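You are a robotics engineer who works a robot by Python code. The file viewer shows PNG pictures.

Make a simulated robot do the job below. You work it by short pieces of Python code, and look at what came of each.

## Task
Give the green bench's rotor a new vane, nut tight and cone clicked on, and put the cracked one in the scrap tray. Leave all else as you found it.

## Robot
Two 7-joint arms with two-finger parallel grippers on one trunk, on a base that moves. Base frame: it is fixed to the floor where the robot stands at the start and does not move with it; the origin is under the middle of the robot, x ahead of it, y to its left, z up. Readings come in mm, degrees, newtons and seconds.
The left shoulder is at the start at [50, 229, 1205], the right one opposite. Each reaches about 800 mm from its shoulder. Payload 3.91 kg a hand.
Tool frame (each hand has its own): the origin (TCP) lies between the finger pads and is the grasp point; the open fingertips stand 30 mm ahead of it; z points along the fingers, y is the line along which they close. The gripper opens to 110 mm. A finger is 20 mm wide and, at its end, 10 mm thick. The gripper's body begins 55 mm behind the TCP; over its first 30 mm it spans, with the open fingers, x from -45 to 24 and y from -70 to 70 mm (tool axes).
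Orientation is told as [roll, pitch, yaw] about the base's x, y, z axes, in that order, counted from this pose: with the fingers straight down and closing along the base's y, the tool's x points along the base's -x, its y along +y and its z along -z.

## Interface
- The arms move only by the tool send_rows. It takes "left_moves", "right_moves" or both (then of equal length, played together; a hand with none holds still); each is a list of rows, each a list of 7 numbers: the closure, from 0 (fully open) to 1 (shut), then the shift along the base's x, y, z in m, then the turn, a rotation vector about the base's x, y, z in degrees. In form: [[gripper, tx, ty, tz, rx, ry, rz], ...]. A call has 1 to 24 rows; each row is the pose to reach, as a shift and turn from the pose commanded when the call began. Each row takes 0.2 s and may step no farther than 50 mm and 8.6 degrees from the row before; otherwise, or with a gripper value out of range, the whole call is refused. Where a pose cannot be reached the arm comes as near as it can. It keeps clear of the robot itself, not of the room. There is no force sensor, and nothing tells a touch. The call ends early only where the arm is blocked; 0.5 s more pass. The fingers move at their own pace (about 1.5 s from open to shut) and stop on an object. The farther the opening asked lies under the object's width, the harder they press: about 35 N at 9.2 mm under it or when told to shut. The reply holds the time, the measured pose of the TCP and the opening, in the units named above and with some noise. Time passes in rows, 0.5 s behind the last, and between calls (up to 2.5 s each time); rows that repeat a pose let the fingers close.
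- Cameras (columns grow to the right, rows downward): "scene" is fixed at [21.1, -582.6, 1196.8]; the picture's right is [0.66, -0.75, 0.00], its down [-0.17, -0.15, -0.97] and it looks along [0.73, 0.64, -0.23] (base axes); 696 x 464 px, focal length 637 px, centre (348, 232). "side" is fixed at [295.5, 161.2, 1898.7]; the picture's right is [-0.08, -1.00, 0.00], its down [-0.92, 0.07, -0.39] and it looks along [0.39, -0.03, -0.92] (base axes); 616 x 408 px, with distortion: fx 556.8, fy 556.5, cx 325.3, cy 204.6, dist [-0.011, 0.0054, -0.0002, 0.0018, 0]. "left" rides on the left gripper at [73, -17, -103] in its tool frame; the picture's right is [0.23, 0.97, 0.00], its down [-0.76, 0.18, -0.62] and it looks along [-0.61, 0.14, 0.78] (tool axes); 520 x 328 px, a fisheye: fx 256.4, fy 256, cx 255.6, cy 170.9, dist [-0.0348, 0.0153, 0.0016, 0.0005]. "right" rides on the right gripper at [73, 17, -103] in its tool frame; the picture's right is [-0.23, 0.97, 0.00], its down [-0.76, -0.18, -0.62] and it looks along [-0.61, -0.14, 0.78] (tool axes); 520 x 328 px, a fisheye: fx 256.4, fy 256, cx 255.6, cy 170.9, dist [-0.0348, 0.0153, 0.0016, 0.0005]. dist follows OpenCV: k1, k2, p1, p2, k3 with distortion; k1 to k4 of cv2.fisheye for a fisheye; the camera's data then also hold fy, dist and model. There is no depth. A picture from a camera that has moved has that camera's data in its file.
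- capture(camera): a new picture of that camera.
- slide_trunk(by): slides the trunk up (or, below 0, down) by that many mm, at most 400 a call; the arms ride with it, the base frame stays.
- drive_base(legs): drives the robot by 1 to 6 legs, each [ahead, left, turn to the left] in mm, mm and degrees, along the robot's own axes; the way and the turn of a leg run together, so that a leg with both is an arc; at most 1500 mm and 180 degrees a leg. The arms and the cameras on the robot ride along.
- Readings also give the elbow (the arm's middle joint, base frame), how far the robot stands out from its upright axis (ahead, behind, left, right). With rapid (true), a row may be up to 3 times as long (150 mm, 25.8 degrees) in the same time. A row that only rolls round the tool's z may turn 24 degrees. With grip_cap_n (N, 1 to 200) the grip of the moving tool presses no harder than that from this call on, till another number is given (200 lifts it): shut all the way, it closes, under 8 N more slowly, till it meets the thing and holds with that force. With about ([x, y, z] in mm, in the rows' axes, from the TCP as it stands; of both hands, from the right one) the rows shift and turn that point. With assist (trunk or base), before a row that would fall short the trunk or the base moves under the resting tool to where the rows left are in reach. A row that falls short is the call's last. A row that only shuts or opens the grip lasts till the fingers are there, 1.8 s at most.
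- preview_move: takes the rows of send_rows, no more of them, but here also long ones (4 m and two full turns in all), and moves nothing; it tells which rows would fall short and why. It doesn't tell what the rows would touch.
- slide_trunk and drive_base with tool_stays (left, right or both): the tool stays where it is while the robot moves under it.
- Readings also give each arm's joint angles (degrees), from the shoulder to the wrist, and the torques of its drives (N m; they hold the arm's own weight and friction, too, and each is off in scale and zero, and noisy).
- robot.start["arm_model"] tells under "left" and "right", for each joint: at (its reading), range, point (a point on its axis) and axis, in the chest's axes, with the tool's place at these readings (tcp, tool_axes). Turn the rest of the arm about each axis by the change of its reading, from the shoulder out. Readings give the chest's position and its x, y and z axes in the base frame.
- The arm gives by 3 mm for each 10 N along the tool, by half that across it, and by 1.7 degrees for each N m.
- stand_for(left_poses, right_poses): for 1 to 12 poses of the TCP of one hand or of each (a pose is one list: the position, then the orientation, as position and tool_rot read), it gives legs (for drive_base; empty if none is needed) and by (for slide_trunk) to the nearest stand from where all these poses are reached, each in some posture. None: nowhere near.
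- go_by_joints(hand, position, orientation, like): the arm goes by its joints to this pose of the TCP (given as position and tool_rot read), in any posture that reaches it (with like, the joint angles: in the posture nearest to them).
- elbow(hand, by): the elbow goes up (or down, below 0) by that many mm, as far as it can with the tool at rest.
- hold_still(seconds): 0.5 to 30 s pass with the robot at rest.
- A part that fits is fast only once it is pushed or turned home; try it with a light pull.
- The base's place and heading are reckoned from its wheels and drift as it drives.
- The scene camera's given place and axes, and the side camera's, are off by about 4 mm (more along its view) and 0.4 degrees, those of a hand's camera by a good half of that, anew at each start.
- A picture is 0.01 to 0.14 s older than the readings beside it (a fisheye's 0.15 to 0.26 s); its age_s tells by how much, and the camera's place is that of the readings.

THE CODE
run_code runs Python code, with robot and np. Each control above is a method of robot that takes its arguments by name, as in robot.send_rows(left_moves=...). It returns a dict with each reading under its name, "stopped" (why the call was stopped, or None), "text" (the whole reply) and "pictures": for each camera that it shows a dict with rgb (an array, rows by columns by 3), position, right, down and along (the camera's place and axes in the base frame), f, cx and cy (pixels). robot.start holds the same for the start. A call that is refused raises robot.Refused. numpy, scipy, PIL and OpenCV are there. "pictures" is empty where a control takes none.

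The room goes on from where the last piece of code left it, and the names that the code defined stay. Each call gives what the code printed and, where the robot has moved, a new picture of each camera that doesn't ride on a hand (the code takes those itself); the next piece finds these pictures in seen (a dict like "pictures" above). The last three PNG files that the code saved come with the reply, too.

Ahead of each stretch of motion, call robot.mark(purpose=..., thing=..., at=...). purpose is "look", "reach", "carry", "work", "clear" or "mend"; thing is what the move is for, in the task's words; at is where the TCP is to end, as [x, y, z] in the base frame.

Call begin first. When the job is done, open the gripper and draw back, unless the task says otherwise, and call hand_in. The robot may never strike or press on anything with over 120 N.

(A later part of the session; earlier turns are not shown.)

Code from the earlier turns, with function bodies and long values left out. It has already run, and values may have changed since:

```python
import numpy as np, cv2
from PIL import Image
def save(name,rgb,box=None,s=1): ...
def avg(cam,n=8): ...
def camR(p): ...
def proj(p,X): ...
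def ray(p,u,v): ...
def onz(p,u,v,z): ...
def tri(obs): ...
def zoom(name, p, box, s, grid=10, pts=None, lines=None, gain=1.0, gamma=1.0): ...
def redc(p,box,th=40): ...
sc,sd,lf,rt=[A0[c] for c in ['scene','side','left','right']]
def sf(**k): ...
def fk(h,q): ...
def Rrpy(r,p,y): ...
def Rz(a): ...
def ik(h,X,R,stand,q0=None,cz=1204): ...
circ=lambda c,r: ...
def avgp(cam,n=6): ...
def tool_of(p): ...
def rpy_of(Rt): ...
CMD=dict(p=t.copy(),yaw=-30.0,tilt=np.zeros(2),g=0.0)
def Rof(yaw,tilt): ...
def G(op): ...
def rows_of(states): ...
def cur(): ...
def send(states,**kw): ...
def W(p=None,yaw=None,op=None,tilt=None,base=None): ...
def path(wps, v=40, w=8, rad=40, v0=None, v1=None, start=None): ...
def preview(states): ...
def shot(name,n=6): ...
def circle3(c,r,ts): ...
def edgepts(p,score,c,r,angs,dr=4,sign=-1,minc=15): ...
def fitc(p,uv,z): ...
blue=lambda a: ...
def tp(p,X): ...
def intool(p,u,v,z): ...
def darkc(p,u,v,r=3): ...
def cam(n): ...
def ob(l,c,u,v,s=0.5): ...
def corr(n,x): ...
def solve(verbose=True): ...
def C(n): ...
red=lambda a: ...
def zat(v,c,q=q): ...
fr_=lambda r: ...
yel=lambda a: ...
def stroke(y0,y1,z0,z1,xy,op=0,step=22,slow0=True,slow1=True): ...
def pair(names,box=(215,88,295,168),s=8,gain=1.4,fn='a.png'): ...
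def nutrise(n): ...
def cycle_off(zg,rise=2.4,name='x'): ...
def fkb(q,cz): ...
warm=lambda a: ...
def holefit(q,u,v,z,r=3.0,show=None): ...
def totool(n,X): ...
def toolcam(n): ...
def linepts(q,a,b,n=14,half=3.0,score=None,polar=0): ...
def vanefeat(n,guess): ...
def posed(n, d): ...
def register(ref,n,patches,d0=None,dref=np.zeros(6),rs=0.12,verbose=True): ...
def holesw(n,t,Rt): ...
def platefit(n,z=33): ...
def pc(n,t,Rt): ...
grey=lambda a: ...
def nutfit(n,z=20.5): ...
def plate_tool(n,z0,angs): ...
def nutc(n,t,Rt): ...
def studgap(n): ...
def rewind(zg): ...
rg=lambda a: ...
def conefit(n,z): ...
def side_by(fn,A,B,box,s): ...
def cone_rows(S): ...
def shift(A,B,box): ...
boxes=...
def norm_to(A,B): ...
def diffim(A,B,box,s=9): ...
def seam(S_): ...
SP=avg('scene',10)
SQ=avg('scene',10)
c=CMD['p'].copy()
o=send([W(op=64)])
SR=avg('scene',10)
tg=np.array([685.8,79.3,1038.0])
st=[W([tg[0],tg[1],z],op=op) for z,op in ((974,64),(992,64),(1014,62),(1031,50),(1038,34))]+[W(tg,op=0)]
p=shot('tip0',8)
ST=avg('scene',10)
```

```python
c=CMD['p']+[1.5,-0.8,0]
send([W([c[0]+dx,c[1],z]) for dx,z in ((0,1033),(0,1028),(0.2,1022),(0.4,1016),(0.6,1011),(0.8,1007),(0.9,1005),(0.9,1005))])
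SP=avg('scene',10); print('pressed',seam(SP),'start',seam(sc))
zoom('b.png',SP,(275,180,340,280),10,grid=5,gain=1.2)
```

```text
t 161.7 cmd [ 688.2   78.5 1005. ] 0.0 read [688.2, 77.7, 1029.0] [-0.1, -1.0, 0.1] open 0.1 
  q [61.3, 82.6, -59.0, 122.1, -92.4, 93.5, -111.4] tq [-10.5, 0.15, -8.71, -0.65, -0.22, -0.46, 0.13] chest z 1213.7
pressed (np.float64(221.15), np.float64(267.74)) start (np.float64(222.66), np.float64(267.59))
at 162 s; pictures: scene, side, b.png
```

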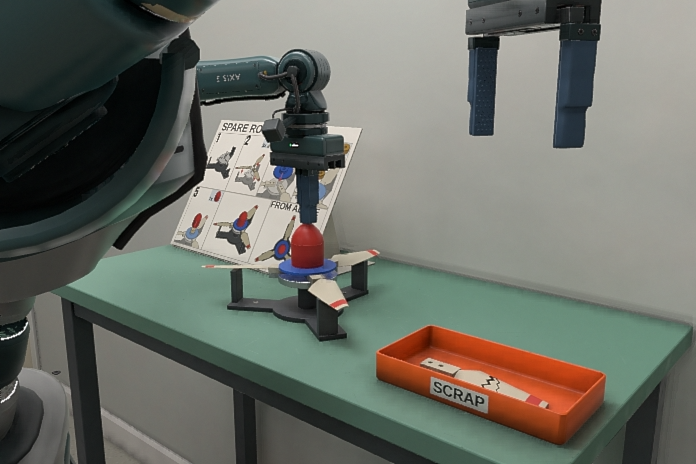

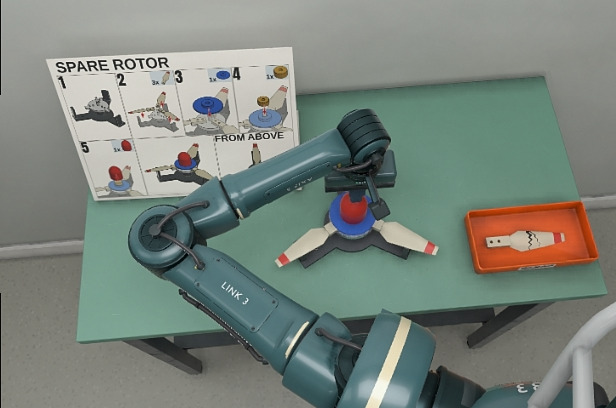

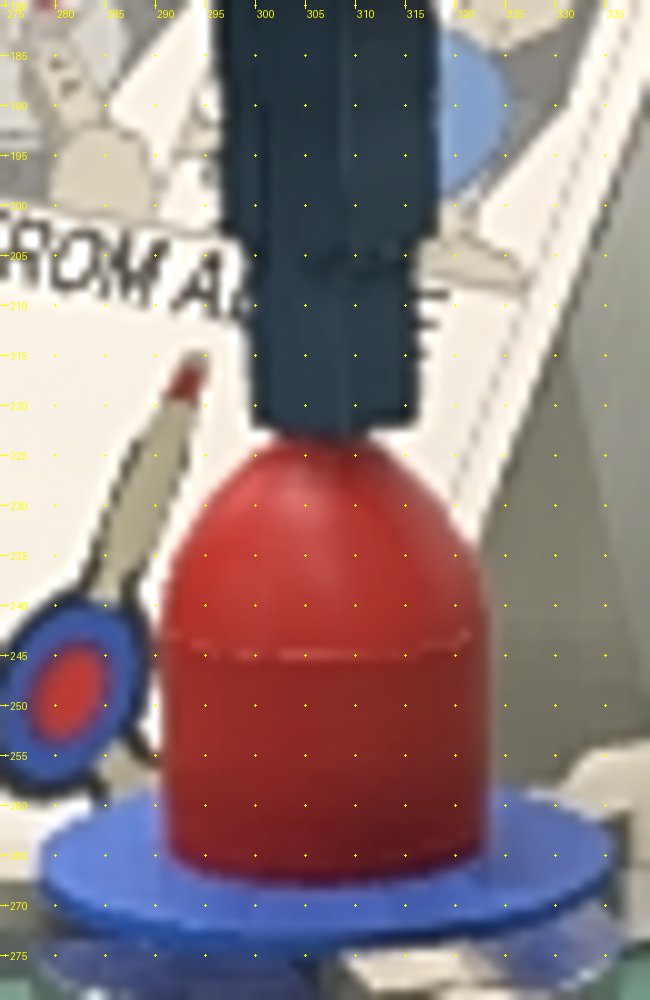

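```python
c=CMD['p'].copy()
send([W([c[0]+dx,c[1],z]) for dx,z in ((-0.2,1011),(-0.5,1020),(-0.9,1030),(-1.2,1038),(-1.3,1042),(-1.3,1042.5))])
ST2=avg('scene',12); print('now',seam(ST2),'loose',seam(ST),'start',seam(sc))
for k in('cone_top','cone_rim'): print(k,shift(sc,ST2,boxes[k]),shift(sc,ST,boxes[k]))
box=(265,215,345,295)
ims=[diffim(sc,ST,box,8),diffim(sc,ST2,box,8)]
im=Image.new('RGB',(ims[0].width*2,ims[0].height)); im.paste(ims[0],(0,0)); im.paste(ims[1],(ims[0].width,0)); im.save('a.png')
```

```text
t 163.2 cmd [ 686.9   78.5 1042.5] 0.0 read [688.6, 79.5, 1042.7] [0.2, 0.1, 0.0] open 0.1 
  q [63.0, 82.2, -57.4, 122.0, -89.9, 97.0, -111.0] tq [5.69, 4.13, 6.97, 0.14, -0.04, -0.01, 0.15] chest z 1213.9
now (np.float64(222.64), np.float64(267.73)) loose (np.float64(221.68), np.float64(267.2)) start (np.float64(222.66), np.float64(267.59))
cone_top [-0.05  0.02] [-0.26 -0.25]
cone_rim [0.06 0.06] [ 0.2  -0.44]
at 163 s; pictures: scene, side, a.png
```

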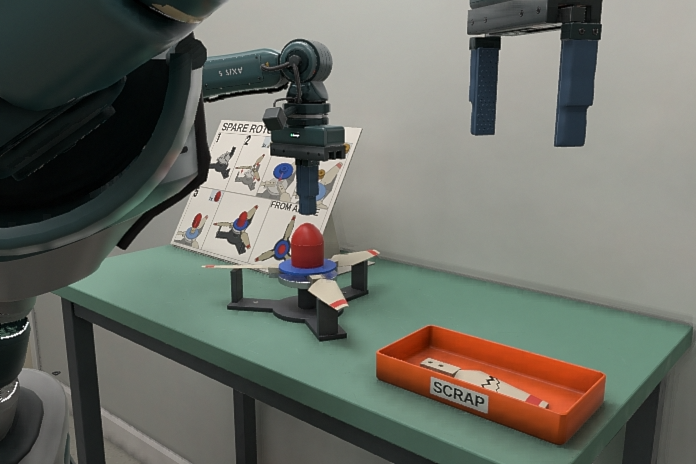

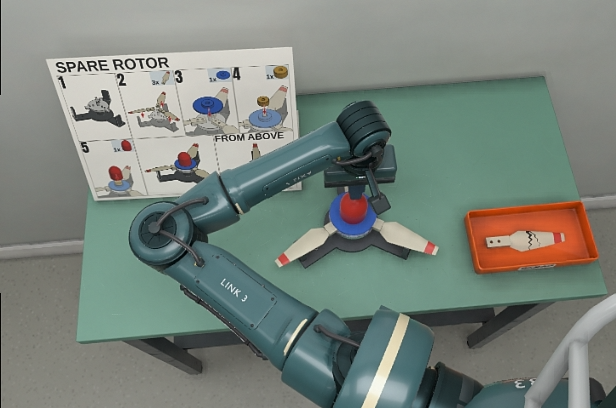

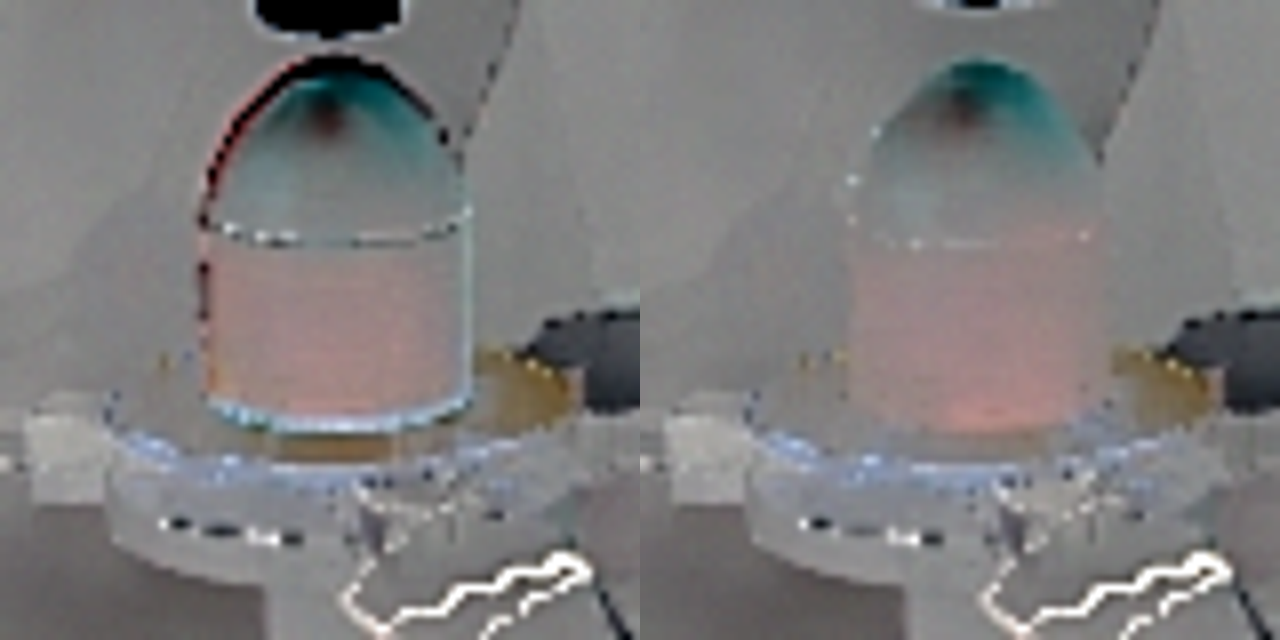

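```python
robot.mark(purpose='clear',thing='cone',at=[678,50,1140])
o=send(path([W([678,50,1140],0,110)],v=26))
r=robot.hold_still(seconds=2.0); print(r['left_position'],r['left_opening'],r['right_opening'])
SE=avg('scene',12); print('now',seam(SE),'loose',seam(ST),'start',seam(sc))
for k,b in boxes.items(): print(k,shift(sc,SE,b))
side_by('a.png',sc,SE,(195,210,385,345),4)
save('l.png',avg('left',6)['rgb'],None,2)
```

```text
t 164.9 cmd [ 678.   50. 1140.] 0.0 read [679.2, 50.8, 1139.6] [0.1, -0.1, 0.2] open 110.1 
  q [79.7, 72.9, -54.7, 118.8, -80.0, 113.7, -102.8] tq [6.06, 0.5, 6.46, -0.98, -0.14, 0.03, 0.04] chest z 1212.5
[679.3, 50.7, 1139.4] 110.1 110.1
now (np.float64(222.71), np.float64(267.71)) loose (np.float64(221.68), np.float64(267.2)) start (np.float64(222.66), np.float64(267.59))
card1 [0.01 0.01]
card_tip [0.01 0.03]
card_disc [0.   0.03]
cone_top [0.04 0.05]
cone_rim [0.06 0.03]
plate_front [0.13 0.24]
hub [-0.38 -0.  ]
stand [-0.01 -0.04]
post [ 0.05 -0.04]
leftvane [-0.04 -0.1 ]
farvane [0.16 0.04]
tray [-0.07  0.09]
label [-0.02  0.18]
at 167 s; pictures: scene, side, a.png, l.png
```

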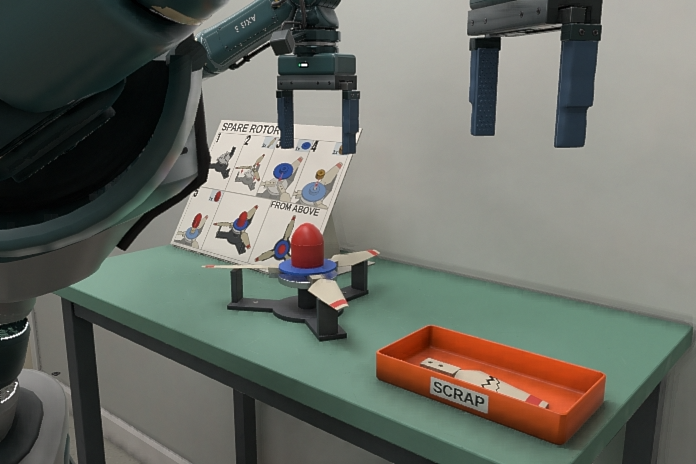

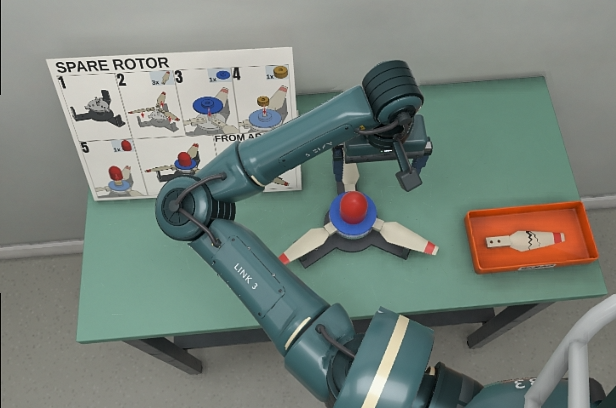

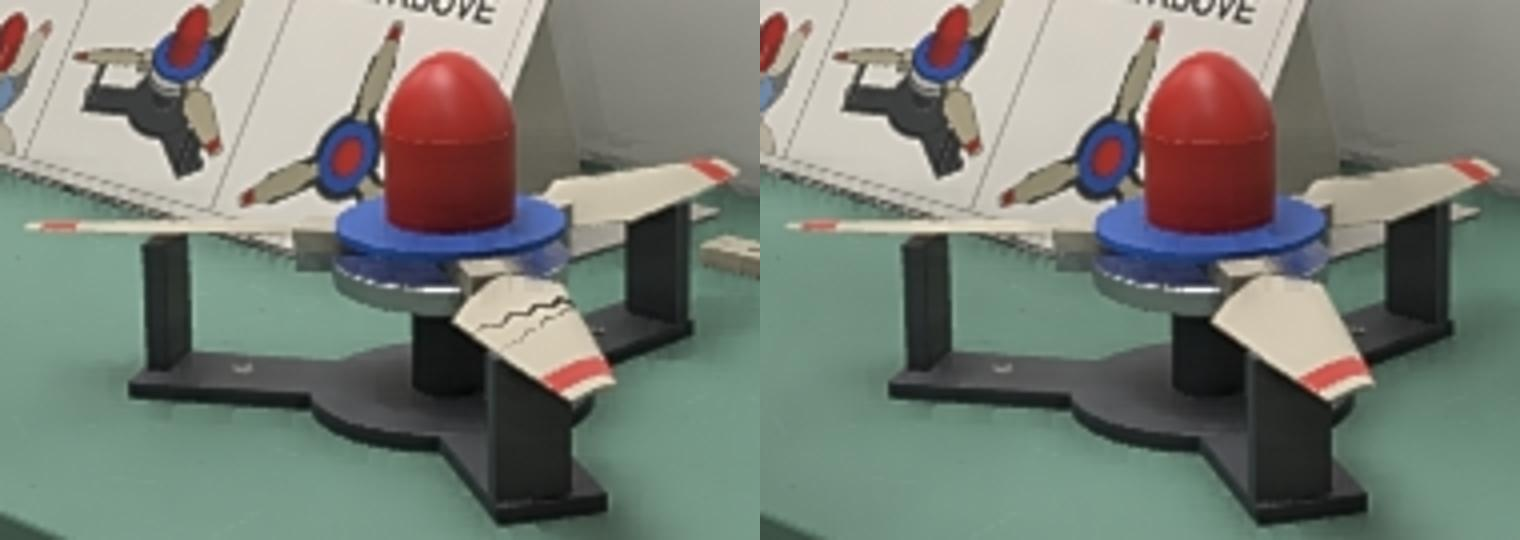

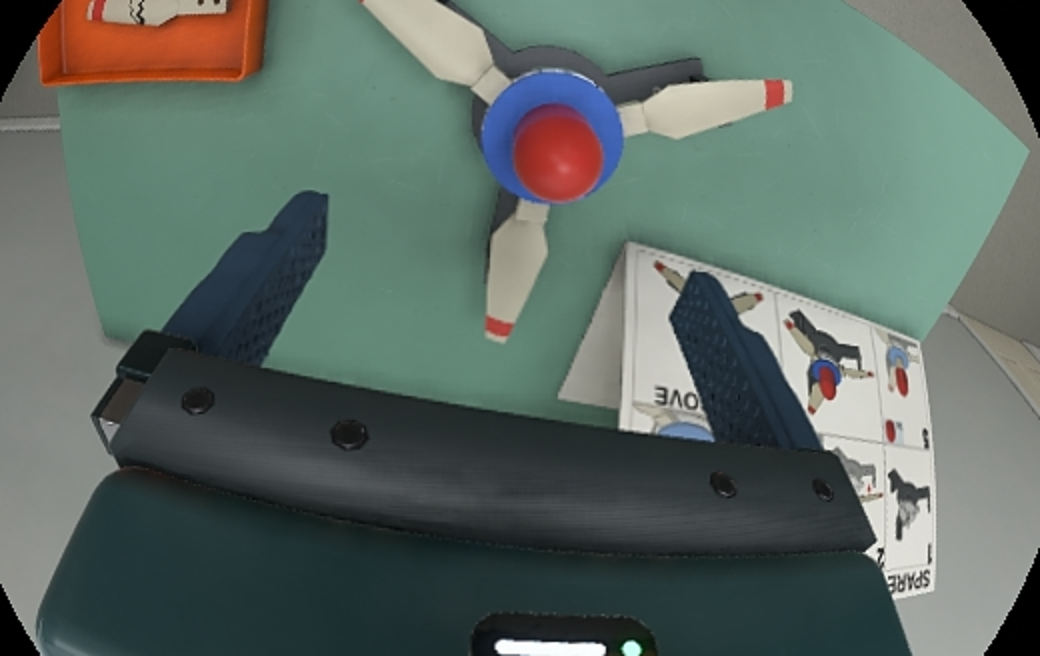

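Request:
hand_in()

```text
Handed in.
```

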